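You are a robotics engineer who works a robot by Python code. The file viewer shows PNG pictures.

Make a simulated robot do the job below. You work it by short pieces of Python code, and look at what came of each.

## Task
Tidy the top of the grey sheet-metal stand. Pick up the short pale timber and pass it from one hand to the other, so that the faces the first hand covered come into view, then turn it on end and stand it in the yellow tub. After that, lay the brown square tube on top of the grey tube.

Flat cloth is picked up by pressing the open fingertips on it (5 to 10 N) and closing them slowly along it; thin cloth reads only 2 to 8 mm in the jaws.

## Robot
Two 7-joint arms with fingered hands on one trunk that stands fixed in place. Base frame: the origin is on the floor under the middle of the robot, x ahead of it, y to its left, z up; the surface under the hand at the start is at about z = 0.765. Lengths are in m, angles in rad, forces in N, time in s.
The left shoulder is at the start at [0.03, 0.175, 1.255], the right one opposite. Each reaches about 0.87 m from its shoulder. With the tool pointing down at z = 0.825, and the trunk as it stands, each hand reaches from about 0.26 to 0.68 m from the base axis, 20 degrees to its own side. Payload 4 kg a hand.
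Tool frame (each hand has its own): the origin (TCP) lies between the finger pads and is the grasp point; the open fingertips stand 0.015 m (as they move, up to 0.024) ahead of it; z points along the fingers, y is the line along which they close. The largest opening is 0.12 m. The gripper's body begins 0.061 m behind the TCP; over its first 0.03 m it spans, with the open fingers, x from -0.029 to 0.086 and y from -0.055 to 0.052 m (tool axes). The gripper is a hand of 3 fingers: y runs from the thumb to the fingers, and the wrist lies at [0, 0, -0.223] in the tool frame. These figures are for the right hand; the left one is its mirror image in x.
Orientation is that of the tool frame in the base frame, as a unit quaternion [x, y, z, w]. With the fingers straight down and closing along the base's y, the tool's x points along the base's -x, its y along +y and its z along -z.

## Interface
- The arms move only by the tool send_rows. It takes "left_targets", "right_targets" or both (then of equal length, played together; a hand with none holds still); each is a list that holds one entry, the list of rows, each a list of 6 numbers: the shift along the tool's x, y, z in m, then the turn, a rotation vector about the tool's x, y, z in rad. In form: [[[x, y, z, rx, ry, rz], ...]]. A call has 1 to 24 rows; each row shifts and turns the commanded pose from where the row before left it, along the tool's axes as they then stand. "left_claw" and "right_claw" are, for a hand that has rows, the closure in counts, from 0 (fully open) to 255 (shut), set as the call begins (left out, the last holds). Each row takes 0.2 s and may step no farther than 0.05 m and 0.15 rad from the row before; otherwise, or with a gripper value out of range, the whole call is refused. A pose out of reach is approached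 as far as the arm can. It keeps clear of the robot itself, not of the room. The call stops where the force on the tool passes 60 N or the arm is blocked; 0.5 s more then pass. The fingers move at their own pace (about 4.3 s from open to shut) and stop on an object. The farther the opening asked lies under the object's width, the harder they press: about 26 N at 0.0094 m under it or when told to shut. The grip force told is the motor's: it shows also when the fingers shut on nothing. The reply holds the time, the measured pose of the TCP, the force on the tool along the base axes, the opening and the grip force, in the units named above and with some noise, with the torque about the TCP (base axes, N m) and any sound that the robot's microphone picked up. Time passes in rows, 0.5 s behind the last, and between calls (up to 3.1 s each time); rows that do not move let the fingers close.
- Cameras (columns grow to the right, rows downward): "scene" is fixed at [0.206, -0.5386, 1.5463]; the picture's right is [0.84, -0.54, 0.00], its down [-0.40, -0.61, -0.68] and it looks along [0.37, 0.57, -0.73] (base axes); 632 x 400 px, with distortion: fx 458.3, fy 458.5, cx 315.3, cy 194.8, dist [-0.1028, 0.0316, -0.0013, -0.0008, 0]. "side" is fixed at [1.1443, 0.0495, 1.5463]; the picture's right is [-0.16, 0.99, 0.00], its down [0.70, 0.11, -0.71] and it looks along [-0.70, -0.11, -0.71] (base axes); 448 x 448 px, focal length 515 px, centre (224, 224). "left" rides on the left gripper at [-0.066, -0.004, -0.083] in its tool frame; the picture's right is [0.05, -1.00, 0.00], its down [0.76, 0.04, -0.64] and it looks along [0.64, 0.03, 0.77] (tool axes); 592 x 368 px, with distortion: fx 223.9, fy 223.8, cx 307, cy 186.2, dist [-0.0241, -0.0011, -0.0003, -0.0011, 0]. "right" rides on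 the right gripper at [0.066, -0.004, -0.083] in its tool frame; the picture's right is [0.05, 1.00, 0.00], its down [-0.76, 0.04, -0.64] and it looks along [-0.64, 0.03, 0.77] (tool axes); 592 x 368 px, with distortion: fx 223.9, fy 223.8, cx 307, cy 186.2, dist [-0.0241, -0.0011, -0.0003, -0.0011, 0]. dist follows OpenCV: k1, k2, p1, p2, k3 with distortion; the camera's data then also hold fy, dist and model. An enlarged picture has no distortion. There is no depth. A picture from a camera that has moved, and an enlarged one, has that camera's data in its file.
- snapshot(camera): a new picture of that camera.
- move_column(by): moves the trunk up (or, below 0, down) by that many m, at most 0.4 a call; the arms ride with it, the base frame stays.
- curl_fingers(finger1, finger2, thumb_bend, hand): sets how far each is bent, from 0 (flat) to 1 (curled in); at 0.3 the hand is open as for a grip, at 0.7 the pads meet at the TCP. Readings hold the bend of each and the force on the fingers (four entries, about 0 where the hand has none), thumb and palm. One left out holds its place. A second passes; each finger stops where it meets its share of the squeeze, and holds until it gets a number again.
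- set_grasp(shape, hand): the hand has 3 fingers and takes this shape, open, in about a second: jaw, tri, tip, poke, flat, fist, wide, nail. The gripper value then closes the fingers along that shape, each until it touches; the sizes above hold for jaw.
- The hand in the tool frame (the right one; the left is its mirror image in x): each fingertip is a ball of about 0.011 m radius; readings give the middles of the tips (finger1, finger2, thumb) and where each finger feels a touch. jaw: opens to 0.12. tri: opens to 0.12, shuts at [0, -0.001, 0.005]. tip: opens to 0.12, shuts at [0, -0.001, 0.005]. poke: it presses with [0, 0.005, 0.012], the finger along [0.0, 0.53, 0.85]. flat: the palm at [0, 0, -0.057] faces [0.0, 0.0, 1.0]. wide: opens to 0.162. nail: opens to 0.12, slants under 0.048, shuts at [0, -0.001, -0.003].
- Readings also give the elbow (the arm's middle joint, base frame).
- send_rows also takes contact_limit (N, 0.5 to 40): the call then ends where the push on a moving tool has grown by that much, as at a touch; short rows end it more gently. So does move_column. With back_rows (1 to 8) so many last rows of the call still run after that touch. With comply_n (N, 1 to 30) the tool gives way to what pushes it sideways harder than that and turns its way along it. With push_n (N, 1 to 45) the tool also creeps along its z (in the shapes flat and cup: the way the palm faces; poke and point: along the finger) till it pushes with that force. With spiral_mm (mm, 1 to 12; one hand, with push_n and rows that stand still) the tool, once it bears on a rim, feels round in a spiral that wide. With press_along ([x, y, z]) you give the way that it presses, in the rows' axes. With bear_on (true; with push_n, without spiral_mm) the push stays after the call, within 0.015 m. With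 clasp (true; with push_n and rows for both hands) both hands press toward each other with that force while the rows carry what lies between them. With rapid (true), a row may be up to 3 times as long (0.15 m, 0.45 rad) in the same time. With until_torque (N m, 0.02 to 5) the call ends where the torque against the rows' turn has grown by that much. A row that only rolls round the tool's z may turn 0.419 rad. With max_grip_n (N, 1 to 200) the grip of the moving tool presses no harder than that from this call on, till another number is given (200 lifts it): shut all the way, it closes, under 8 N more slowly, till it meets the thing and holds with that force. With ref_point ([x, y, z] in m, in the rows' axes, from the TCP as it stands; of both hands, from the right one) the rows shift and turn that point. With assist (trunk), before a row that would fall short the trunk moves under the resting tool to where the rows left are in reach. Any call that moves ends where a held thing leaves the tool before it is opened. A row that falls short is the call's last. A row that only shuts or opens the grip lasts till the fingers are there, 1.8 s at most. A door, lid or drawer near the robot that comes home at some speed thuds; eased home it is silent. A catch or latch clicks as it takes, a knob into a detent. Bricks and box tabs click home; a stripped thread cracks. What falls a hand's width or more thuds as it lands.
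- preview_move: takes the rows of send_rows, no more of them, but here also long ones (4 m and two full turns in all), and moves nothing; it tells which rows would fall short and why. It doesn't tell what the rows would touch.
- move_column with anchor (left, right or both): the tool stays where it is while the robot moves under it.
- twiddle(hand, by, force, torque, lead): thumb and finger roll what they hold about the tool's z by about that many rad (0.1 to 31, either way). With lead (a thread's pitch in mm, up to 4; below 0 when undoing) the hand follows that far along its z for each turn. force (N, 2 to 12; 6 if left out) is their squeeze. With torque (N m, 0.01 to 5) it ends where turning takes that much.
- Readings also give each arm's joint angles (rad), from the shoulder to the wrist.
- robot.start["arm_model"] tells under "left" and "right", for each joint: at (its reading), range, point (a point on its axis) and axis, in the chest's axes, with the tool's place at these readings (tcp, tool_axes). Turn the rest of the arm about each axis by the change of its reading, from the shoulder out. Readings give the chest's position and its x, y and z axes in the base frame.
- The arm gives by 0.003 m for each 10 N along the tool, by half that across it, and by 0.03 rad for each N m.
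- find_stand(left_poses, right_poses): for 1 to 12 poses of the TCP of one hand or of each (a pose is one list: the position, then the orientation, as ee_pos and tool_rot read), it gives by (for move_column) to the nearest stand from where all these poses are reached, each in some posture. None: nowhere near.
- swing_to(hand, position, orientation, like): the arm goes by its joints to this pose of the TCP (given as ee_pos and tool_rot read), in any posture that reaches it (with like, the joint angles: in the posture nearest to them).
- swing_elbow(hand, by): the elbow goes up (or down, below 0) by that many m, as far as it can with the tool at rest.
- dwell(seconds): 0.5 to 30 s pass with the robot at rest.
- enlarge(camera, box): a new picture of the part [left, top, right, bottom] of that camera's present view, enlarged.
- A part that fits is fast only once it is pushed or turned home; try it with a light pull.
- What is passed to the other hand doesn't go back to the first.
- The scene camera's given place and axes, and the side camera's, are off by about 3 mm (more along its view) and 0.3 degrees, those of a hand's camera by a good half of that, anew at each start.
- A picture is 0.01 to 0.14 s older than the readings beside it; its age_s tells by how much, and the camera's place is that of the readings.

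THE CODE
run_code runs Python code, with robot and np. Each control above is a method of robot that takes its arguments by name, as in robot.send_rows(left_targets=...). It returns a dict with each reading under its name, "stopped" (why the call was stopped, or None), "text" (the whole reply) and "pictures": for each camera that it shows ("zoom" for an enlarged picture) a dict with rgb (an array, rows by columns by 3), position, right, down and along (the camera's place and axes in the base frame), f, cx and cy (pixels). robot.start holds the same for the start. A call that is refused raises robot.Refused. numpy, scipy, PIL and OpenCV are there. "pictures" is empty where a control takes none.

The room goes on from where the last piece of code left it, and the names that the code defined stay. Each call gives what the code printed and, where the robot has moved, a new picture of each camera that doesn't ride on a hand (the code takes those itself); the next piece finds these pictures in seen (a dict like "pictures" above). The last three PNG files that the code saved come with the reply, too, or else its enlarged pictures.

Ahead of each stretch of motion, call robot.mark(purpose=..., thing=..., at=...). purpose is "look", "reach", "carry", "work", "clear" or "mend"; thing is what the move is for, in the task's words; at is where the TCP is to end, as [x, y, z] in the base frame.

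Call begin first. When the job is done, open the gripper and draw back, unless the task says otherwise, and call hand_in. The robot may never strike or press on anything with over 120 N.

Request:
begin()

```text
The code runs in /workdir/runs/start0.
time: 0.0
left_ee_pos: [0.4684, 0.1866, 1.2008]
left_tool_rot: [0.001, 1.0, 0.0, 0.0]
left_contact_force: [-0.1, -0.9, -0.3]
left_ft_torque: [0.0, 0.03, -0.01]
left_opening: 0.1197
left_grasp_force: 0.0
left_shape: jaw
left_bend: [0.3, 0.3, 0.3]
left_finger forces: [0.0, 0.0, 0.0, 0.0, 0.0, 0.0]
left_fingertips: [[-0.0144, 0.0717, 0.0056], [0.0151, 0.0716, 0.0049], [0.0001, -0.072, 0.0027]]
left_joint angles: [-0.14, 0.393, -0.04, 1.733, -0.379, 1.084, 1.864]
left_elbow: [0.1921, 0.2554, 1.5394]
right_ee_pos: [0.5447, -0.2947, 1.1976]
right_tool_rot: [0.0, 1.0, 0.0, 0.0]
right_contact_force: [-0.9, -0.6, -0.6]
right_ft_torque: [0.02, -0.01, 0.0]
right_opening: 0.12
right_grasp_force: 0.0
right_shape: jaw
right_bend: [0.3, 0.3, 0.3]
right_finger forces: [0.0, 0.0, 0.0, 0.2, 0.1, 0.0]
right_fingertips: [[0.0154, 0.0696, 0.0048], [-0.0151, 0.0699, 0.0053], [0.0005, -0.0719, 0.003]]
right_joint angles: [0.187, 0.588, 0.124, 1.3, -0.442, 1.255, -1.517]
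right_elbow: [0.2445, -0.2961, 1.4845]
trunk travel left (down, up): [-0.316, 0.224]
chest position: [0.001, 0.0005, 1.2536]
chest axes: [[1.0, 0.0, -0.0004], [0.0, 1.0, 0.0], [0.0004, 0.0, 1.0]]
at 0 s; pictures: scene, side
```

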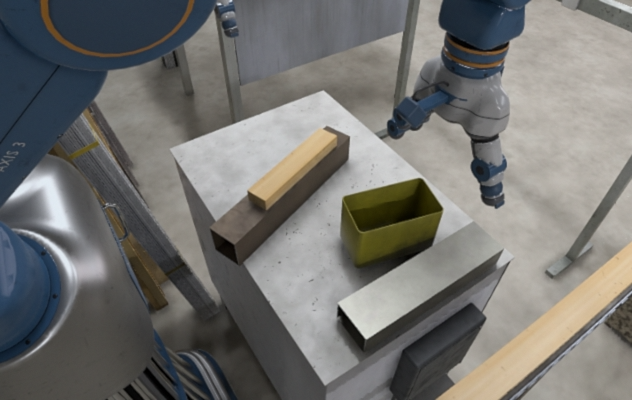

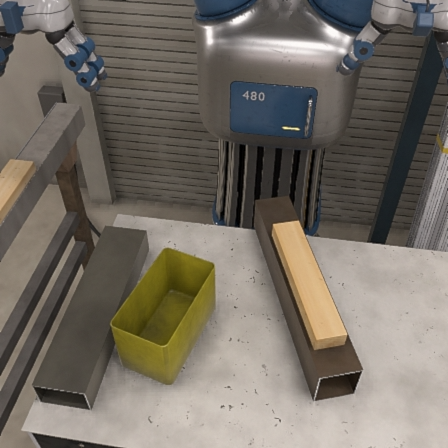

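```python
import numpy as np, json
from PIL import Image
s=robot.start
print(s.keys())
for c,p in s['pictures'].items():
    print(c,{k:v for k,v in p.items() if k!='rgb'})
print(json.dumps(s['arm_model']))
z1=robot.enlarge(camera='scene',box=[195,110,375,280])
print({k:v for k,v in z1['pictures']['zoom'].items() if k!='rgb'}, z1['pictures']['zoom']['rgb'].shape)
z2=robot.enlarge(camera='side',box=[200,185,420,405])
print({k:v for k,v in z2['pictures']['zoom'].items() if k!='rgb'}, z2['pictures']['zoom']['rgb'].shape)
```

```text
dict_keys(['stopped', 'text', 'time', 'left_ee_pos', 'left_tool_rot', 'left_contact_force', 'left_ft_torque', 'left_opening', 'left_grasp_force', 'left_shape', 'left_bend', 'left_finger forces', 'left_fingertips', 'left_joint angles', 'left_elbow', 'right_ee_pos', 'right_tool_rot', 'right_contact_force', 'right_ft_torque', 'right_opening', 'right_grasp_force', 'right_shape', 'right_bend', 'right_finger forces', 'right_fingertips', 'right_joint angles', 'right_elbow', 'trunk travel left (down, up)', 'chest position', 'chest axes', 'pictures', 'arm_model'])
scene {'position': array([ 0.206 , -0.5386,  1.5463]), 'right': array([ 0.8399, -0.5427,  0.    ]), 'down': array([-0.3959, -0.6128, -0.6839]), 'along': array([ 0.3712,  0.5744, -0.7296]), 'f': 458.3, 'cx': 315.3, 'cy': 194.8, 'fy': 458.5, 'dist': array([-0.1028,  0.0316, -0.0013, -0.0008,  0.    ]), 'model': 'radial', 'age_s': 0.113}
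right {'position': array([ 0.4791, -0.2988,  1.2788]), 'right': array([-5.470e-02,  9.985e-01,  5.000e-04]), 'down': array([0.7648, 0.0415, 0.643 ]), 'along': array([ 0.642 ,  0.0355, -0.7659]), 'f': 223.9, 'cx': 307.0, 'cy': 186.2, 'fy': 223.8, 'dist': array([-0.0241, -0.0011, -0.0003, -0.0011,  0.    ]), 'model': 'radial', 'age_s': 0.112}
left {'position': array([0.5351, 0.1818, 1.2826]), 'right': array([-5.500e-02, -9.984e-01,  5.000e-04]), 'down': array([-0.7641,  0.0424,  0.6438]), 'along': array([-0.6428,  0.035 , -0.7652]), 'f': 223.9, 'cx': 307.0, 'cy': 186.2, 'fy': 223.8, 'dist': array([-0.0241, -0.0011, -0.0003, -0.0011,  0.    ]), 'model': 'radial', 'age_s': 0.121}
side {'position': array([1.1443, 0.0495, 1.5463]), 'right': array([-0.1597,  0.9872,  0.    ]), 'down': array([ 0.6979,  0.1129, -0.7072]), 'along': array([-0.6981, -0.1129, -0.707 ]), 'f': 514.6, 'cx': 224.0, 'cy': 224.0, 'age_s': 0.125}
{"left": {"at": [-0.13998, 0.39252, -0.03979, 1.73346, -0.37874, 1.0842, 1.86401], "range": [[-2.25147, 2.25147], [-1.46608, 2.05949], [-2.56563, 2.56563], [0.03491, 2.56563], [-2.86234, 2.86234], [-2.00713, 2.00713], [-3.00197, 3.00197]], "point": [[0.0295, 0.1201, -0.1501], [0.0295, 0.175, 0.0002], [0.0673, 0.2016, 0.0887], [0.1886, 0.256, 0.2834], [0.2906, 0.2391, 0.267], [0.4674, 0.1858, 0.1694], [0.4674, 0.1858, 0.0994]], "axis": [[-0.0004, 0.3429, 0.9394], [0.1396, 0.9302, -0.3395], [-0.3785, -0.2667, -0.8864], [0.1031, 0.9395, -0.3267], [-0.8464, 0.2554, 0.4673], [0.289, 0.9573, 0.0002], [-0.0004, 0.0, 1.0]], "slides": [false, false, false, false, false, false, false], "tcp": [0.4675, 0.1858, -0.0532], "tool_axes": [[-1.0, 0.0, -0.0004], [0.0, 1.0, 0.0], [0.0004, 0.0, -1.0]]}, "right": {"at": [0.18692, 0.58905, 0.12479, 1.30097, -0.44122, 1.25489, -1.51599],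 "range": [[-2.25147, 2.25147], [-1.46608, 2.05949], [-2.56563, 2.56563], [0.03491, 2.56563], [-2.86234, 2.86234], [-2.00713, 2.00713], [-3.00197, 3.00197]], "point": [[0.0295, -0.1201, -0.1501], [0.0295, -0.175, 0.0002], [0.084, -0.2132, 0.0747], [0.2411, -0.2964, 0.2294], [0.3453, -0.3061, 0.2299], [0.5436, -0.2952, 0.1651], [0.5436, -0.2952, 0.0951]], "axis": [[0.0004, 0.3429, -0.9394], [0.1857, 0.923, 0.337], [0.5456, -0.3821, 0.7459], [0.0826, 0.9102, 0.4059], [0.9492, 0.0522, -0.3102], [-0.0549, 0.9985, -0.0001], [0.0005, -0.0001, -1.0]], "slides": [false, false, false, false, false, false, false], "tcp": [0.5437, -0.2952, -0.0575], "tool_axes": [[-1.0, -0.0001, -0.0005], [-0.0001, 1.0, -0.0001], [0.0005, -0.0001, -1.0]]}}
{'position': array([ 0.206 , -0.5386,  1.5463]), 'right': array([ 0.8399, -0.5427,  0.    ]), 'down': array([-0.3959, -0.6128, -0.6839]), 'along': array([ 0.3712,  0.5744, -0.7296]), 'f': 1056.8, 'cx': 386.8, 'cy': 197.1, 'age_s': 0.113} (396, 632, 3)
{'position': array([1.1443, 0.0495, 1.5463]), 'right': array([-0.1597,  0.9872,  0.    ]), 'down': array([ 0.6979,  0.1129, -0.7072]), 'along': array([-0.6981, -0.1129, -0.707 ]), 'f': 1048.0, 'cx': 48.9, 'cy': 79.4, 'age_s': 0.125} (448, 448, 3)
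at 0 s; pictures: 002_zoom.png, 003_zoom.png
```

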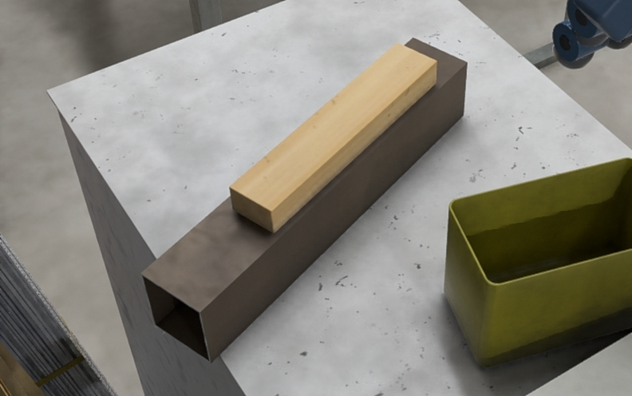

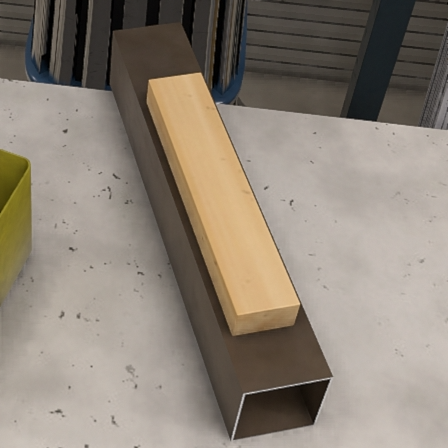

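```python
import cv2
from scipy.spatial.transform import Rotation as Rot
def ray(p,uv):
    u,v=uv
    if 'dist' in p and p.get('dist') is not None:
        K=np.array([[p['f'],0,p['cx']],[0,p.get('fy',p['f']),p['cy']],[0,0,1]])
        x,y=cv2.undistortPoints(np.array([[[u,v]]],float),K,np.array(p['dist'],float))[0,0]
    else:
        x,y=(u-p['cx'])/p['f'],(v-p['cy'])/p['f']
    d=x*np.array(p['right'])+y*np.array(p['down'])+np.array(p['along'])
    return np.array(p['position'],float),d/np.linalg.norm(d)
def atz(p,uv,z):
    o,d=ray(p,uv); return o+d*(z-o[2])/d[2]
def tri(*obs):
    A=np.zeros((3,3));b=np.zeros(3);rs=[]
    for p,uv in obs:
        o,d=ray(p,uv);M=np.eye(3)-np.outer(d,d);A+=M;b+=M@o;rs.append((o,M))
    X=np.linalg.solve(A,b)
    return X,[round(float(np.linalg.norm(M@(X-o))),4) for o,M in rs]
def proj(p,X):
    X=np.atleast_2d(X)-np.array(p['position'])
    c=np.stack([X@p['right'],X@p['down'],X@p['along']],1)
    K=np.array([[p['f'],0,p['cx']],[0,p.get('fy',p['f']),p['cy']],[0,0,1]])
    d=np.array(p['dist'],float) if p.get('dist') is not None else np.zeros(5)
    return cv2.projectPoints(c,np.zeros(3),np.zeros(3),K,d)[0][:,0]
def save(p,name,sc=2):
    im=Image.fromarray(np.array(p['rgb']).astype(np.uint8)); im=im.resize((im.width*sc,im.height*sc),Image.BICUBIC); im.save(name)
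np.set_printoptions(precision=4,suppress=True,linewidth=150)
A1=z1['pictures']['zoom'];B1=z2['pictures']['zoom']
A2=robot.enlarge(camera='scene',box=[320,165,530,365])['pictures']['zoom']
B2=robot.enlarge(camera='side',box=[10,210,230,430])['pictures']['zoom']
save(A1,'A1.png');save(B1,'B1.png')
save(A2,'A2.png');save(B2,'B2.png')
L0=s['pictures']['left'];R0=s['pictures']['right']
Image.fromarray(np.vstack([L0['rgb'],R0['rgb']]).astype(np.uint8)).resize((1184,1472),Image.BICUBIC).save('hands.png')
```

```text
at 0 s; pictures: A2.png, B2.png, hands.png
```

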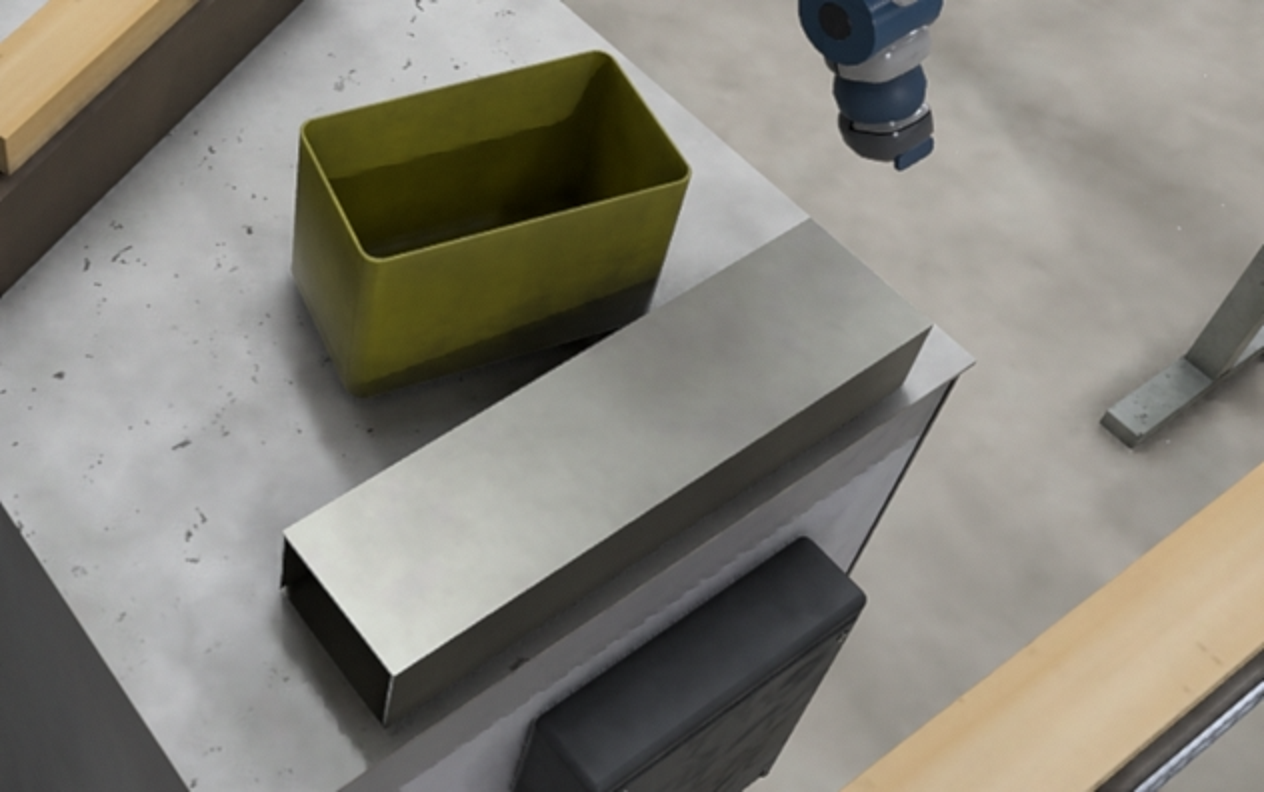

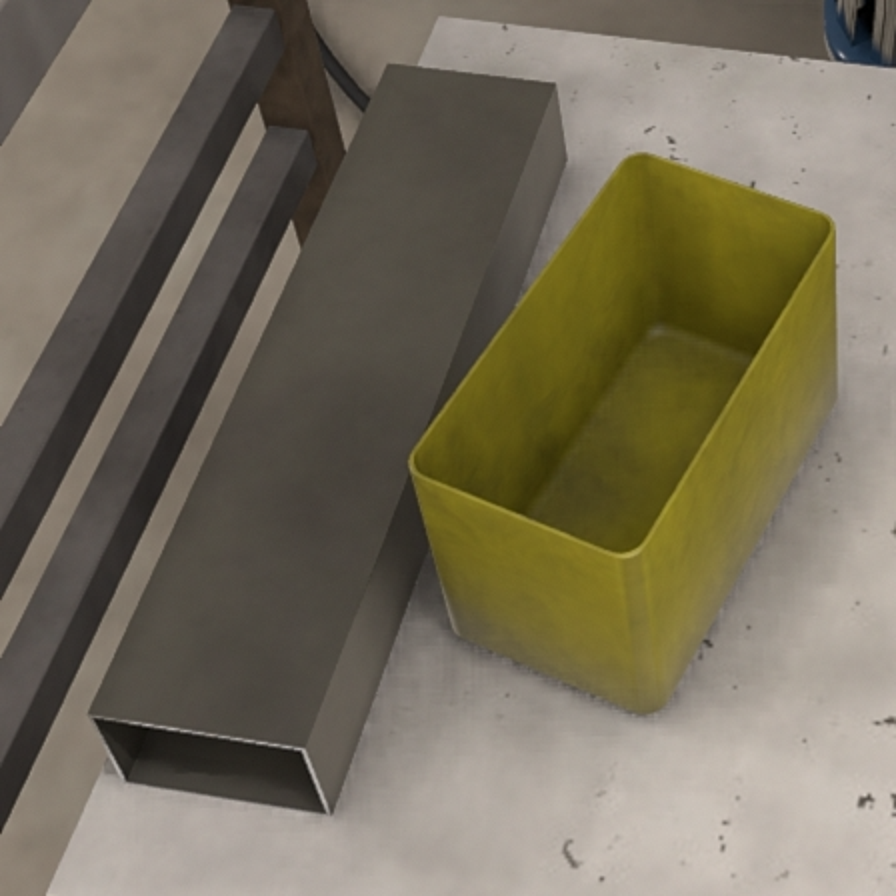

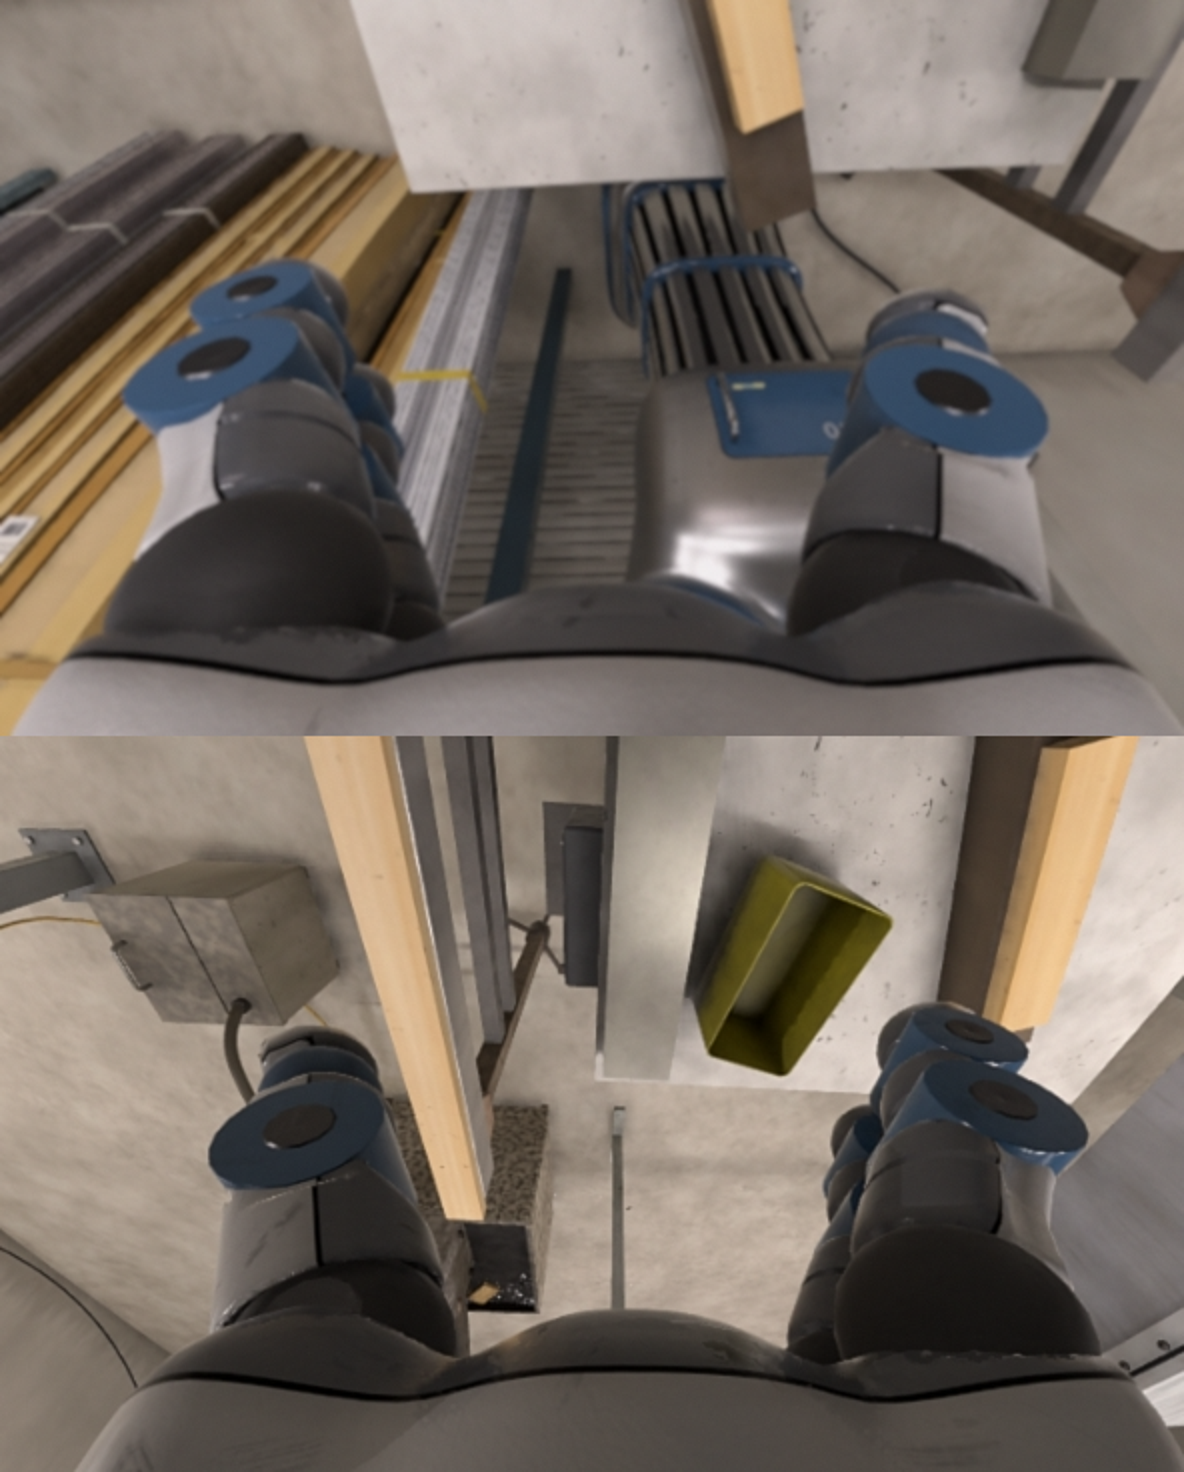

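View /workdir/runs/start0/A1.png

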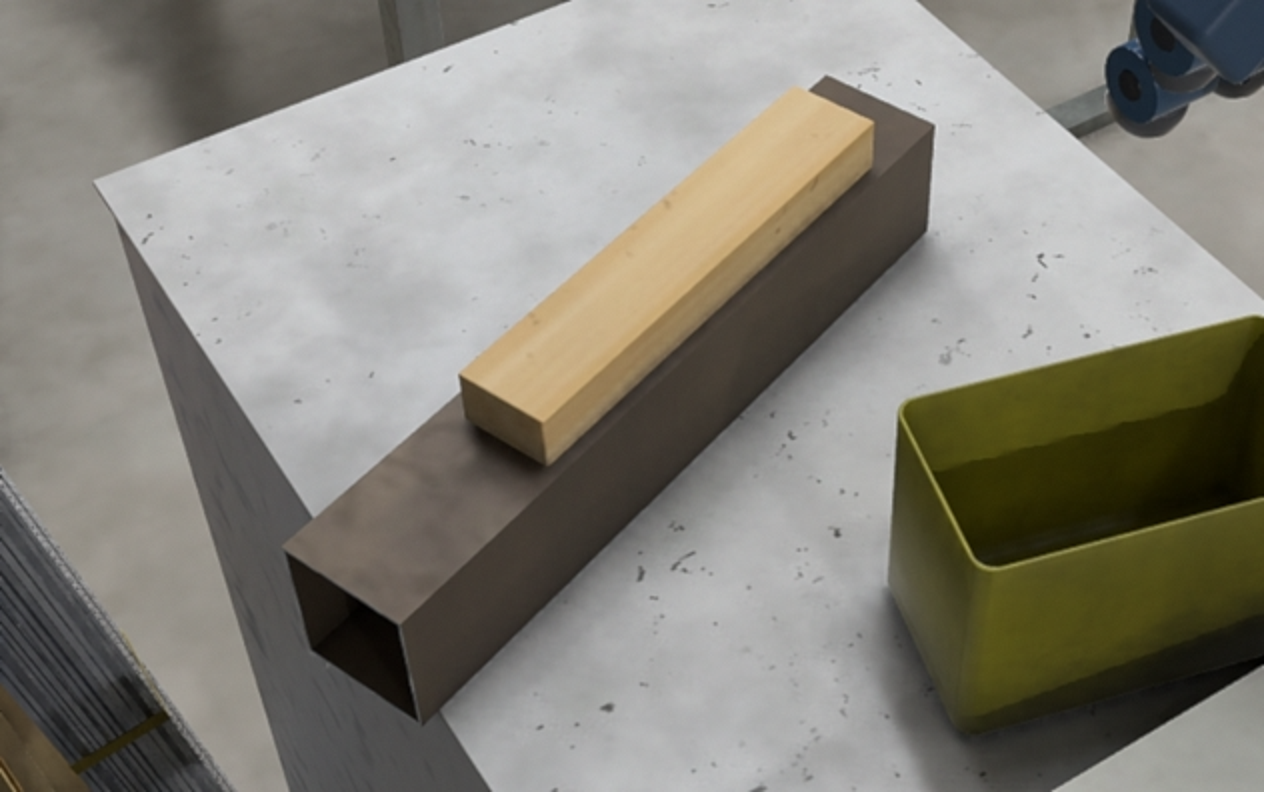

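View /workdir/runs/start0/B1.png

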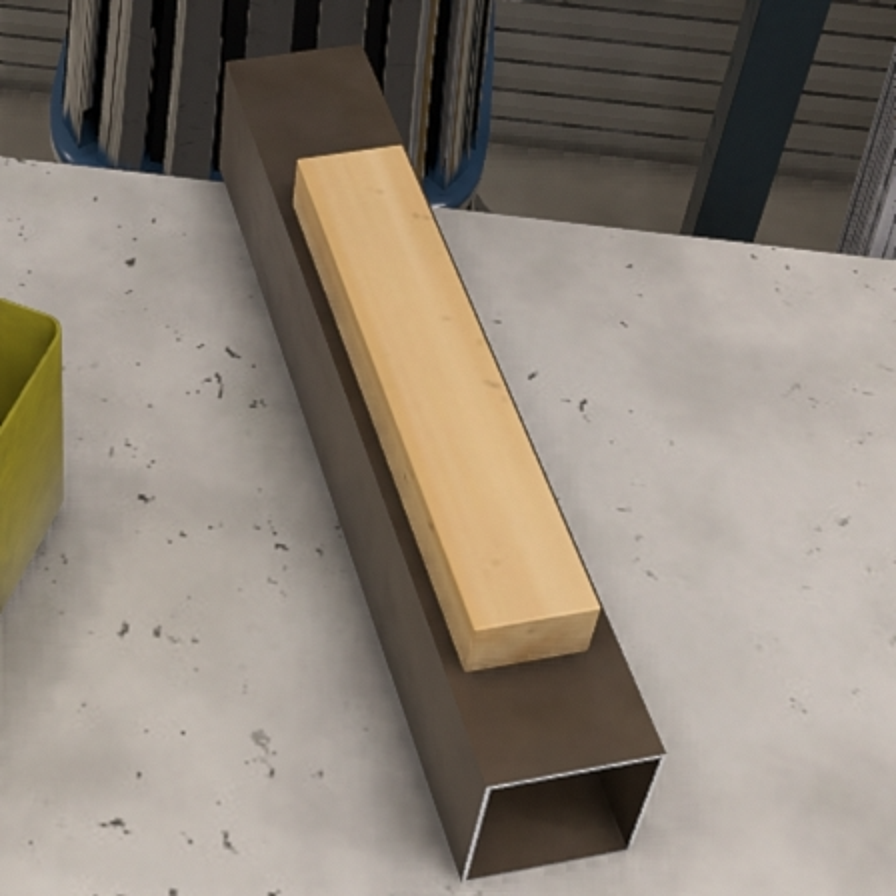

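```python
def T(pa,a,pb,b,name,sc=2):
    X,e=tri((pa,(np.array(a))/sc),(pb,(np.array(b))/sc)); print(name,X,e); return X
# timber top corners
t_nr=T(A1,(543,422),B1,(298,159),'timber near right')
t_nl=T(A1,(460,376),B1,(402,146),'timber near left')
t_fr=T(A1,(874,121),B1,(475,630),'timber far right')
t_fl=T(A1,(797,86),B1,(600,607),'timber far left')
t_frb=T(A1,(872,166),B1,(467,671),'timber far right bottom')
b_nr=T(A1,(401,624),B1,(227,62),'brown near right')
b_nl=T(A1,(284,549),B1,(360,45),'brown near left')
b_fr=T(A1,(935,125),B1,(487,787),'brown far right')
b_fl=T(A1,(826,75),B1,(666,752),'brown far left')
b_frb=T(A1,(927,231),B1,(464,881),'brown far right bottom')
g_nr=T(A2,(393,675),B2,(388,64),'grey near right')
g_nl=T(A2,(285,531),B2,(556,84),'grey near left')
g_fr=T(A2,(932,326),B2,(90,715),'grey far right')
g_fl=T(A2,(809,217),B2,(305,748),'grey far left')
g_frb=T(A2,(903,387),B2,(126,781),'grey far right bottom')
u_nl=T(A2,(303,122),B2,(833,215),'tub near left')
u_nr=T(A2,(370,262),B2,(635,153),'tub near right')
u_fl=T(A2,(603,50),B2,(633,556),'tub far left')
u_fr=T(A2,(691,175),B2,(411,468),'tub far right')
for n,(a,b,c,d) in dict(timber=(t_nr,t_nl,t_fr,t_fl),brown=(b_nr,b_nl,b_fr,b_fl),grey=(g_nr,g_nl,g_fr,g_fl),tub=(u_nr,u_nl,u_fr,u_fl)).items():
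    ax=(c+d-a-b)/2
    print(n,'centre',(a+b+c+d)/4,'len',np.linalg.norm(ax),'w',np.linalg.norm(a-b),np.linalg.norm(c-d),'yaw',np.degrees(np.arctan2(ax[1],ax[0])))
print(atz(A1,(93/2,181/2),.765),atz(A2,(975/2,363/2),.765),atz(B2,(440/2,17/2),.765))
```

```text
timber near right [0.4585 0.0332 0.8684] [0.0021, 0.0021]
timber near left [0.4412 0.0794 0.8668] [0.0016, 0.0016]
timber far right [0.6957 0.1224 0.8679] [0.0028, 0.0028]
timber far left [0.6785 0.1679 0.8676] [0.0018, 0.0018]
timber far right bottom [0.6955 0.1227 0.8385] [0.0024, 0.0024]
brown near right [ 0.3653 -0.0093  0.8383] [0.0019, 0.0019]
brown near left [0.3409 0.0554 0.8372] [0.0016, 0.0016]
brown far right [0.7424 0.1322 0.8376] [0.0028, 0.0028]
brown far left [0.7175 0.1975 0.8378] [0.0026, 0.0026]
brown far right bottom [0.7424 0.1328 0.7628] [0.0026, 0.0026]
grey near right [ 0.4673 -0.2972  0.8192] [0.0027, 0.0027]
grey near left [ 0.4676 -0.213   0.8192] [0.0021, 0.0021]
grey far right [ 0.8143 -0.2965  0.8187] [0.0033, 0.0033]
grey far left [ 0.8143 -0.2119  0.8201] [0.0037, 0.0037]
grey far right bottom [ 0.8143 -0.2971  0.765 ] [0.0028, 0.0028]
tub near left [ 0.5856 -0.0552  0.8871] [0.0021, 0.0021]
tub near right [ 0.5618 -0.1453  0.8835] [0.0022, 0.0022]
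tub far left [ 0.7538 -0.098   0.8841] [0.0031, 0.0031]
tub far right [ 0.7307 -0.1889  0.8842] [0.003, 0.003]
timber centre [0.5685 0.1007 0.8677] len 0.25337524930863803 w 0.04933730231350097 0.048626056409121314 yaw 20.530123218164785
brown centre [0.5415 0.094  0.8377] len 0.40268094973976803 w 0.06915231084640766 0.06989117526765218 yaw 20.614842985502605
grey centre [ 0.6409 -0.2546  0.8193] len 0.3468399788260448 w 0.08416473670607011 0.08459905167140246 yaw 0.1440900602431468
tub centre [ 0.658  -0.1219  0.8847] len 0.1740201684276849 w 0.09321257439317238 0.0937713194380996 yaw -14.395221846053172
[0.3724 0.4205 0.765 ] [ 0.8571 -0.3053  0.765 ] [ 0.3799 -0.3091  0.765 ]
at 0 s; pictures: none, as the robot has not moved
```

```python
R1=robot.enlarge(camera='right',box=[280,0,580,186])['pictures']['zoom']
L1=robot.enlarge(camera='left',box=[330,0,592,163])['pictures']['zoom']
A3=robot.enlarge(camera='scene',box=[340,20,632,215])['pictures']['zoom']
save(R1,'R1.png');save(L1,'L1.png');save(A3,'A3.png')
for p in (R1,L1): print({k:v for k,v in p.items() if k!='rgb'})
```

```text
{'position': array([ 0.4791, -0.2988,  1.2788]), 'right': array([-0.0547,  0.9985,  0.0005]), 'down': array([0.7648, 0.0415, 0.643 ]), 'along': array([ 0.642 ,  0.0355, -0.7659]), 'f': 412.2, 'cx': 50.2, 'cy': 370.9, 'age_s': 0.112}
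{'position': array([0.5351, 0.1818, 1.2826]), 'right': array([-0.055 , -0.9984,  0.0005]), 'down': array([-0.7641,  0.0424,  0.6438]), 'along': array([-0.6428,  0.035 , -0.7652]), 'f': 463.4, 'cx': -47.8, 'cy': 418.9, 'age_s': 0.121}
at 0 s; pictures: R1.png, L1.png, A3.png
```

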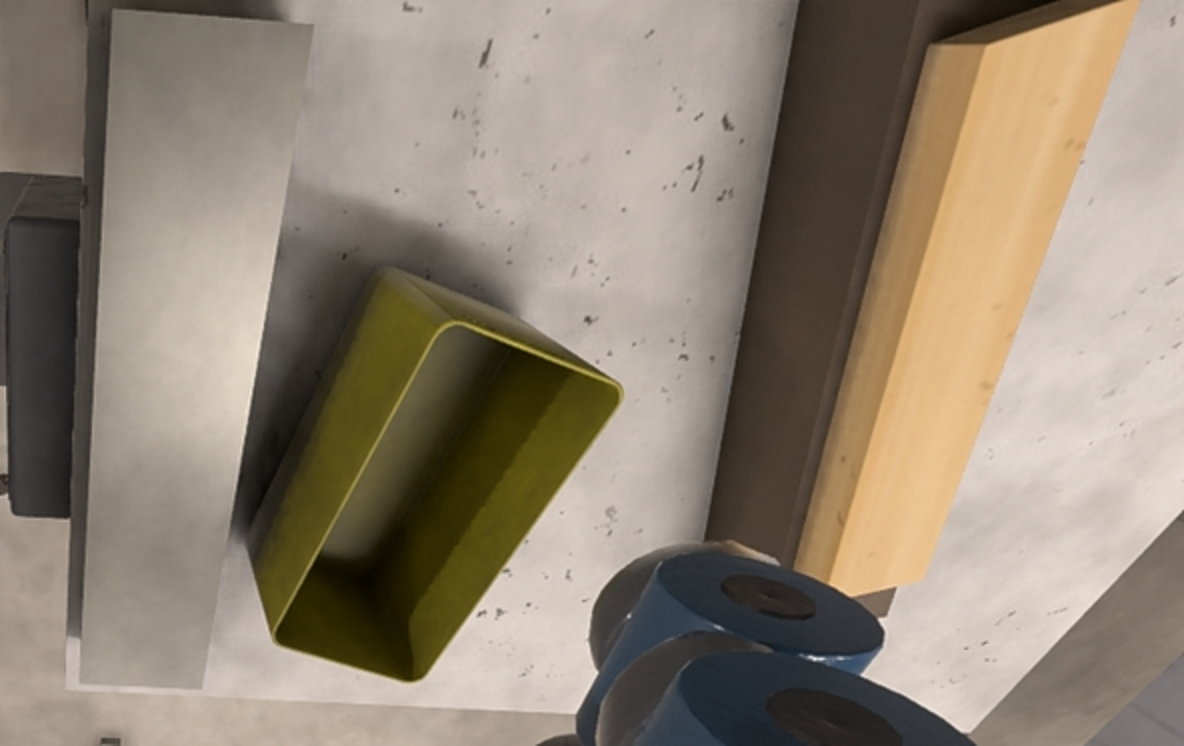

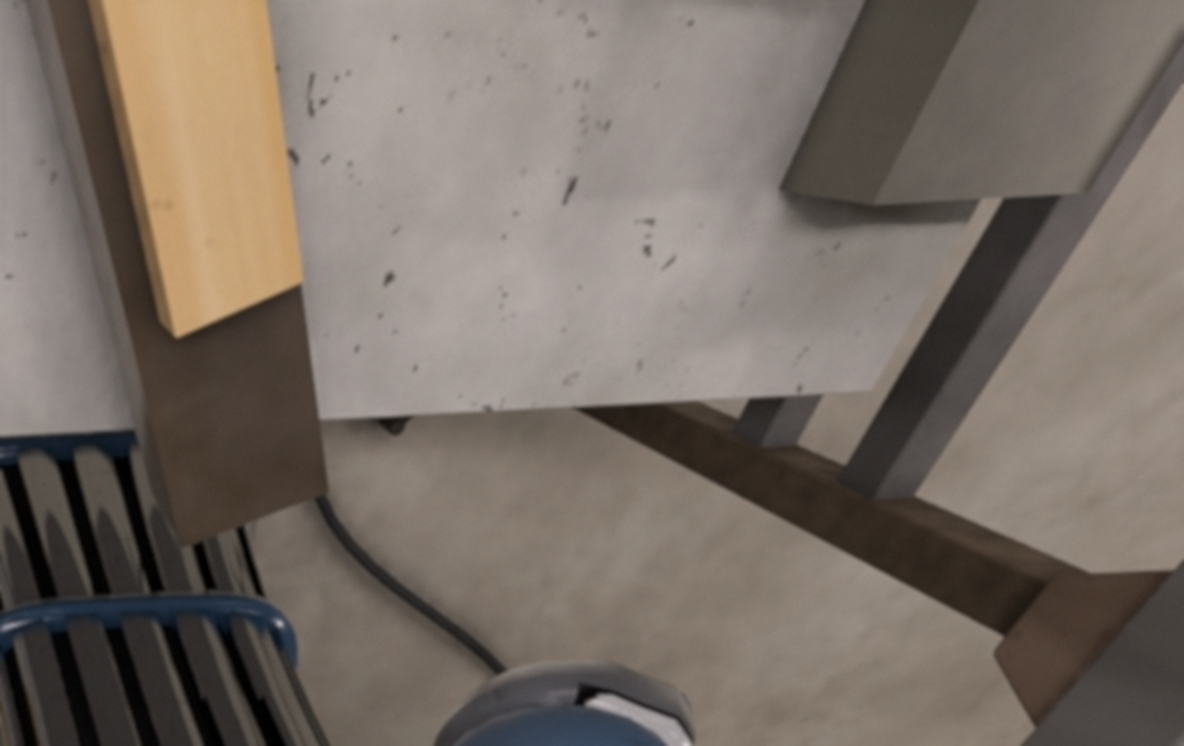

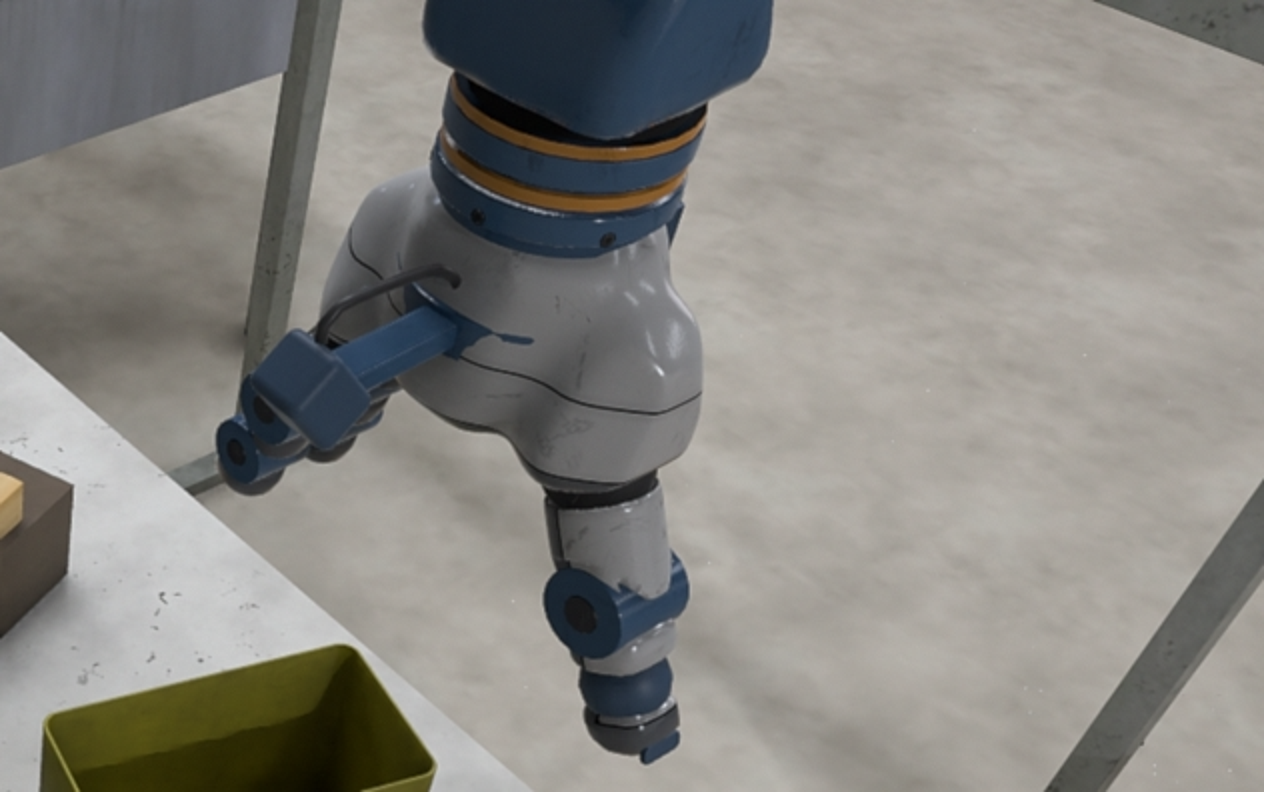

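```python
from scipy.optimize import least_squares
P={'A1':('scene',A1),'A2':('scene',A2),'B1':('side',B1),'B2':('side',B2),'R1':('right',R1),'L1':('left',L1)}
OB={
't_nr':dict(A1=(543,422),B1=(298,159),R1=(984,44),L1=(303,283)),
't_nl':dict(A1=(460,376),B1=(402,146),L1=(177,340)),
't_fr':dict(A1=(874,121),B1=(475,630)),
't_fl':dict(A1=(797,86),B1=(600,607),R1=(924,581)),
't_frb':dict(A1=(872,166),B1=(467,671)),
't_nrb':dict(A1=(548,466),R1=(928,45)),
'b_nr':dict(A1=(401,624),B1=(227,62),L1=(329,493)),
'b_nl':dict(A1=(284,549),B1=(360,45),L1=(182,548)),
'b_fr':dict(A1=(935,125),B1=(487,787)),
'b_fl':dict(A1=(826,75),B1=(666,752),R1=(887,615)),
'b_frb':dict(A1=(927,231),B1=(464,881)),
'g_nr':dict(A2=(393,675),B2=(388,64),R1=(112,9),L1=(1084,193)),
'g_nl':dict(A2=(285,531),B2=(556,84),R1=(314,24),L1=(873,205)),
'g_fr':dict(A2=(932,326),B2=(90,715),R1=(80,683)),
'g_fl':dict(A2=(809,217),B2=(305,748),R1=(202,689)),
'g_frb':dict(A2=(903,387),B2=(126,781)),
'g_nlb':dict(A2=(281,587),B2=(567,160),L1=(781,189)),
's_fr':dict(A2=(975,363),R1=(66,690)),
's_nr':dict(B2=(440,17),L1=(873,390)),
'spot1':dict(A1=(607,708),B1=(130,262),L1=(389,278)),
'spot2':dict(A2=(181,445),R1=(487,52),L1=(570,190)),
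'spot3':dict(A2=(59,375),R1=(727,122),L1=(293,156)),
'u_nl':dict(A2=(303,122),B2=(833,215),R1=(623,388)),
'u_nr':dict(A2=(370,262),B2=(635,153),R1=(448,321)),
'u_fl':dict(A2=(603,50),B2=(633,556),R1=(422,681)),
'u_fr':dict(A2=(691,175),B2=(411,468),R1=(273,641)),
}
del OB['spot3']
cams=['scene','side','right','left']
def corr(p,d):
    q=dict(p);Rm=Rot.from_rotvec(d[3:]).as_matrix()
    q['position']=np.array(p['position'])+d[:3]
    for k in('right','down','along'):q[k]=Rm@np.array(p[k])
    return q
names=list(OB)
X0=np.array([tri(*[(P[k][1],np.array(uv)/2) for k,uv in OB[n].items()])[0] for n in names])
def res(x):
    d=x[:24].reshape(4,6);X=x[24:].reshape(-1,3);r=[]
    for n,Xi in zip(names,X):
        for k,uv in OB[n].items():
            r+=list((proj(corr(P[k][1],d[cams.index(P[k][0])]),Xi)[0]-np.array(uv)/2)/(1.5 if n[0]=='u' else .6))
    sg=np.array([[.003]*3+[.005]*3]*2+[[.0018]*3+[.003]*3]*2)
    return np.r_[r,(d/sg).ravel()]
sol=least_squares(res,np.r_[np.zeros(24),X0.ravel()],loss='soft_l1',x_scale=.002)
D=dict(zip(cams,sol.x[:24].reshape(4,6)));PT=dict(zip(names,sol.x[24:].reshape(-1,3)))
print(D,np.abs(sol.fun).max(),np.std(sol.fun))
for n in names:print(n,PT[n])
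OBJ={}
for n in 'tbgu':
    a,b,c,d=[PT[n+'_'+k] for k in('nr','nl','fr','fl')]
    ax=(c+d-a-b)/2
    OBJ[n]=((a+b+c+d)/4,np.arctan2(ax[1],ax[0]))
    print(n,'centre',(a+b+c+d)/4,'len',np.linalg.norm(ax),'w',np.linalg.norm(a-b),np.linalg.norm(c-d),'yaw',np.degrees(np.arctan2(ax[1],ax[0])))
# rack on the right: edge of long timber, seen by scene and right cameras
S0=s['pictures']['scene'];SD0=s['pictures']['side']
for z in (.85,.9,.95,1.0,1.05):
    print(z,atz(S0,(632,240),z),atz(S0,(445,392),z),'|',atz(R0,(383/2,1),z),atz(R0,(484/2,(1215-736)/2),z),'|',atz(SD0,(34,163),z),atz(SD0,(0,208),z))
```

```text
{'scene': array([-0.0008, -0.0003,  0.0003,  0.0024, -0.0015, -0.0058]), 'side': array([-0.0031,  0.0018, -0.001 , -0.0011,  0.0011, -0.0013]), 'right': array([ 0.0008, -0.0012,  0.0012, -0.0006, -0.0011, -0.001 ]), 'left': array([ 0.0003,  0.0006, -0.0008,  0.0025,  0.0011,  0.0016])} 2.1885801630871056 0.4897810851335485
t_nr [0.4608 0.0337 0.8719]
t_nl [0.4435 0.0795 0.8711]
t_fr [0.6975 0.1213 0.8729]
t_fl [0.6807 0.1668 0.8734]
t_frb [0.6972 0.1217 0.8438]
t_nrb [0.461  0.0349 0.8423]
b_nr [ 0.3674 -0.0083  0.8422]
b_nl [0.3434 0.0564 0.8411]
b_fr [0.7439 0.1308 0.843 ]
b_fl [0.7195 0.1956 0.8434]
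b_frb [0.7436 0.1314 0.7687]
g_nr [ 0.4671 -0.2957  0.8219]
g_nl [ 0.4675 -0.2115  0.8225]
g_fr [ 0.8129 -0.2964  0.8218]
g_fl [ 0.8132 -0.2121  0.8232]
g_frb [ 0.8126 -0.2969  0.7682]
g_nlb [ 0.4682 -0.2118  0.769 ]
s_fr [ 0.8629 -0.3062  0.7622]
s_nr [ 0.3783 -0.3059  0.7688]
spot1 [ 0.4411 -0.0449  0.7678]
spot2 [ 0.4717 -0.1169  0.7688]
u_nl [ 0.586  -0.0552  0.8898]
u_nr [ 0.5625 -0.1442  0.8869]
u_fl [ 0.7537 -0.0978  0.8876]
u_fr [ 0.7303 -0.1887  0.8873]
t centre [0.5706 0.1003 0.8723] len 0.25261367407252594 w 0.04892685840033723 0.048478809311213754 yaw 20.267950652226205
b centre [0.5436 0.0936 0.8425] len 0.40120379554374735 w 0.06905892106281691 0.06923972298540351 yaw 20.300379940475842
g centre [ 0.6402 -0.2539  0.8223] len 0.3457505129842318 w 0.08414763666565868 0.08425075085407517 yaw -0.11171025587502274
u centre [ 0.6581 -0.1215  0.8879] len 0.17332109407711957 w 0.09209605761502312 0.09386928272072717 yaw -14.56499807100898
0.85 [ 1.023  -0.4373  0.85  ] [ 0.5031 -0.4409  0.85  ] | [ 0.4866 -0.4709  0.85  ] [ 1.0677 -0.4704  0.85  ] | [ 0.3377 -0.4989  0.85  ] [ 0.4833 -0.5056  0.85  ]
0.9 [ 0.9643 -0.4446  0.9   ] [ 0.4818 -0.4479  0.9   ] | [ 0.4857 -0.4508  0.9   ] [ 0.999  -0.4504  0.9   ] | [ 0.3956 -0.4595  0.9   ] [ 0.5308 -0.4658  0.9   ]
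0.95 [ 0.9057 -0.4519  0.95  ] [ 0.4605 -0.4549  0.95  ] | [ 0.4849 -0.4307  0.95  ] [ 0.9304 -0.4304  0.95  ] | [ 0.4536 -0.4201  0.95  ] [ 0.5782 -0.4259  0.95  ]
1.0 [ 0.847  -0.4591  1.    ] [ 0.4391 -0.4619  1.    ] | [ 0.484  -0.4107  1.    ] [ 0.8618 -0.4104  1.    ] | [ 0.5115 -0.3807  1.    ] [ 0.6257 -0.386   1.    ]
1.05 [ 0.7883 -0.4664  1.05  ] [ 0.4178 -0.469   1.05  ] | [ 0.4831 -0.3906  1.05  ] [ 0.7932 -0.3904  1.05  ] | [ 0.5694 -0.3414  1.05  ] [ 0.6732 -0.3462  1.05  ]
at 0 s; pictures: none, as the robot has not moved
```

```python
from scipy.spatial.transform import Slerp
from scipy.ndimage import gaussian_filter1d
last=s
def pose(h,r=None):
    r=r or last
    return np.array(r[h+'_ee_pos'],float),Rot.from_quat(r[h+'_tool_rot'])
DOWN=Rot.from_quat([0,1,0,0])
def Rz(d):return Rot.from_euler('z',d,degrees=True)
def down(yaw,tilt=0):  # tilt>0: fingers lean outward along yaw
    return Rz(yaw)*Rot.from_euler('y',-tilt,degrees=True)*DOWN
def dirv(d):return np.array([np.cos(np.radians(d)),np.sin(np.radians(d)),0])
UP=np.array([0,0,1.])
def frame(y,z):
    y=np.array(y,float);z=np.array(z,float);return Rot.from_matrix(np.stack([np.cross(y,z),y,z],1))
def dense(wps,blend=.5,vp=.04,vr=.125):
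    # polyline with quadratic corner blends, in position and orientation
    def lerp(a,b,t):return a[0]+(b[0]-a[0])*t, a[1]*Rot.from_rotvec((a[1].inv()*b[1]).as_rotvec()*t)
    out=[wps[0]];cur=wps[0]
    for i in range(1,len(wps)):
        if i<len(wps)-1:
            a=lerp(wps[i],wps[i-1],blend);b=lerp(wps[i],wps[i+1],blend)
            out+=[lerp(cur,a,t) for t in np.linspace(0,1,40)[1:]]
            out+=[lerp(lerp(a,wps[i],t),lerp(wps[i],b,t),t) for t in np.linspace(0,1,60)[1:]];cur=b
        else: out+=[lerp(cur,wps[i],t) for t in np.linspace(0,1,40)[1:]]
    Pp=np.array([o[0] for o in out]);Rr=Rot.concatenate([o[1] for o in out])
    ds=np.maximum(np.linalg.norm(np.diff(Pp,axis=0),axis=1)/vp,(Rr[:-1].inv()*Rr[1:]).magnitude()/vr)+1e-7
    return Pp,Rr,np.r_[0,np.cumsum(ds)]
def nrows(wps,ramp=2,**k):return int(np.ceil(dense(wps,**k)[2][-1]+ramp))
def samples(wps,n=None,ramp=2,**k):
    Pp,Rr,S=dense(wps,**k)
    n=n or int(np.ceil(S[-1]+ramp))
    i=np.arange(n)+.5;v=np.minimum(1,np.minimum(i,n-i)/ramp);u=np.r_[0,np.cumsum(v)]/v.sum()*S[-1];u=np.clip(u,0,S[-1])
    pp=np.stack([np.interp(u,S,Pp[:,j]) for j in range(3)],1);rr=Slerp(S,Rr)(u)
    return [(pp[j],rr[j]) for j in range(n+1)]
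def torows(sm):
    return [[float(x) for x in np.r_[a[1].inv().apply(b[0]-a[0]),(a[1].inv()*b[1]).as_rotvec()]] for a,b in zip(sm[:-1],sm[1:])]
def rows(wps,**k):return torows(samples(wps,**k))
def show(r,hs=('left','right')):
    print('t',r['time'],'stopped',r['stopped'])
    for h in hs:
        print(h,{k[len(h)+1:]:v for k,v in r.items() if k.startswith(h+'_')})
    print({k:v for k,v in r.items() if not k.startswith(('left_','right_')) and k not in('text','pictures','time','stopped','chest axes','arm_model')})
def send(left=None,right=None,**k):
    global last
    if left is not None:k['left_targets']=[left]
    if right is not None:k['right_targets']=[right]
    last=robot.send_rows(**k);show(last,[h for h,x in(('left',left),('right',right)) if x is not None]);return last
def claw(w):return int(round(255*(1-w/.12)))
Z6=[0.]*6
AM=s['arm_model']
def fk(h,q,chest=np.array([.001,.0005,1.2536])):
    m=AM[h];Rm=Rot.identity();t=np.zeros(3);pts=[]
    for i in range(7):
        p=np.array(m['point'][i]);pts.append(Rm.apply(p)+t+chest)
        r=Rot.from_rotvec(np.array(m['axis'][i])*(q[i]-m['at'][i]))
        t=t+Rm.apply(p-r.apply(p));Rm=Rm*r
    return Rm.apply(m['tcp'])+t+chest,Rm*Rot.from_matrix(np.array(m['tool_axes']).T),np.array(pts)
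def track(h,sm,q):
    q=np.array(q,float);rg=np.array(AM[h]['range']);o=[]
    for p,r in sm:
        def f(x):
            a,b,_=fk(h,x);return np.r_[(a-p)*100,(b*r.inv()).as_rotvec()*30,(x-q)*.3]
        so=least_squares(f,q,bounds=(rg[:,0],rg[:,1]));q=so.x;o.append((q,np.abs(so.fun[:6]).max(),fk(h,q)[2][3]))
    return o
TC=np.array([.5702,.1004,.867]);TY=20.3
PSI=55;HL=np.array([.55,.11,1.06])
pl=pose('left');pr=pose('right')
smL=samples([pl,(TC+UP*.12,down(TY)),(TC,down(TY))])+samples([(TC,down(TY)),(TC+UP*.08,down(TY)),(HL,down(PSI))])[1:]
for q,e,el in track('left',smL,s['left_joint angles'])[::3]:print(q,round(e,3),el)
print(robot.preview_move(left_targets=[torows(smL)])['text'])
RH=frame(UP,dirv(PSI));HR=HL-UP*.011-dirv(PSI)*.098
smR=samples([pr,(HR-dirv(PSI)*.14,RH),(HR,RH)])
print(len(smR))
tr=track('right',smR,s['right_joint angles'])
for q,e,el in tr[::2]:print(q,round(e,3),el)
print(robot.preview_move(right_targets=[torows(smR)])['text'])
```

```text
[-0.1394  0.3918 -0.0395  1.7328 -0.3785  1.0857  1.8612] 0.0 [0.1894 0.2566 1.5371]
[-0.1568  0.5679 -0.0687  1.6858 -0.3831  0.9607  2.0037] 0.0 [0.2375 0.2367 1.5097]
[-0.1738  0.8586 -0.1093  1.5214 -0.362   0.8346  2.179 ] 0.0 [0.3023 0.1997 1.4478]
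[-0.1511  1.1516 -0.1321  1.3094 -0.3387  0.7474  2.2749] 0.0 [0.3461 0.1701 1.3654]
[-0.1061  1.3238 -0.1395  1.1998 -0.3464  0.6755  2.2726] 0.0 [0.3606 0.1632 1.3082]
[-0.1566  1.1525 -0.1424  1.3134 -0.3265  0.7413  2.3128] 0.0 [0.346  0.1687 1.3656]
[-0.2505  0.9711 -0.2177  1.4244 -0.232   0.8149  2.5909] 0.0 [0.3178 0.1684 1.4255]
[-0.3123  0.8816 -0.275   1.4643 -0.1782  0.8694  2.7795] 0.0 [0.2989 0.1671 1.4538]
every row is in reach
left fingertips at the last pose, as now bent (base frame): [[0.5, 0.162, 1.055], [0.483, 0.138, 1.055], [0.609, 0.068, 1.057]]
19
[ 0.1859  0.5883  0.1248  1.2976 -0.4404  1.2595 -1.5168] 0.0 [ 0.2419 -0.2957  1.4832]
[ 0.2422  0.5444  0.1581  1.4025 -0.3459  1.1585 -1.5185] 0.001 [ 0.2286 -0.3063  1.4892]
[ 0.3768  0.4789  0.2354  1.6079 -0.1346  0.9482 -1.5877] 0.001 [ 0.205  -0.3267  1.4956]
[ 0.5583  0.4572  0.3567  1.8029  0.1192  0.7483 -1.7591] 0.001 [ 0.1873 -0.35    1.4918]
[ 0.8124  0.513   0.5638  1.9794  0.3971  0.5747 -2.0242] 0.002 [ 0.1749 -0.3859  1.4695]
[ 1.1047  0.7154  0.8352  2.1241  0.5864  0.4002 -2.2923] 0.002 [ 0.1605 -0.4425  1.4066]
[ 1.3124  1.0834  1.0151  2.2184  0.607   0.2151 -2.4901] 0.002 [ 0.1374 -0.49    1.2867]
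[ 1.4145  1.5242  1.05    2.2324  0.5221  0.0901 -2.6477] 0.001 [ 0.1132 -0.4784  1.1404]
[ 1.2975  1.8093  1.0913  2.1269  0.4668 -0.0324 -2.7078] 0.001 [ 0.1475 -0.4229  1.0623]
[ 1.1962  1.8847  1.1318  2.0521  0.4566 -0.0839 -2.7122] 0.0 [ 0.1749 -0.3957  1.0483]
every row is in reach
right fingertips at the last pose, as now bent (base frame): [[0.484, 0.042, 1.118], [0.508, 0.025, 1.118], [0.495, 0.032, 0.976]]
at 0 s; pictures: scene, side
```

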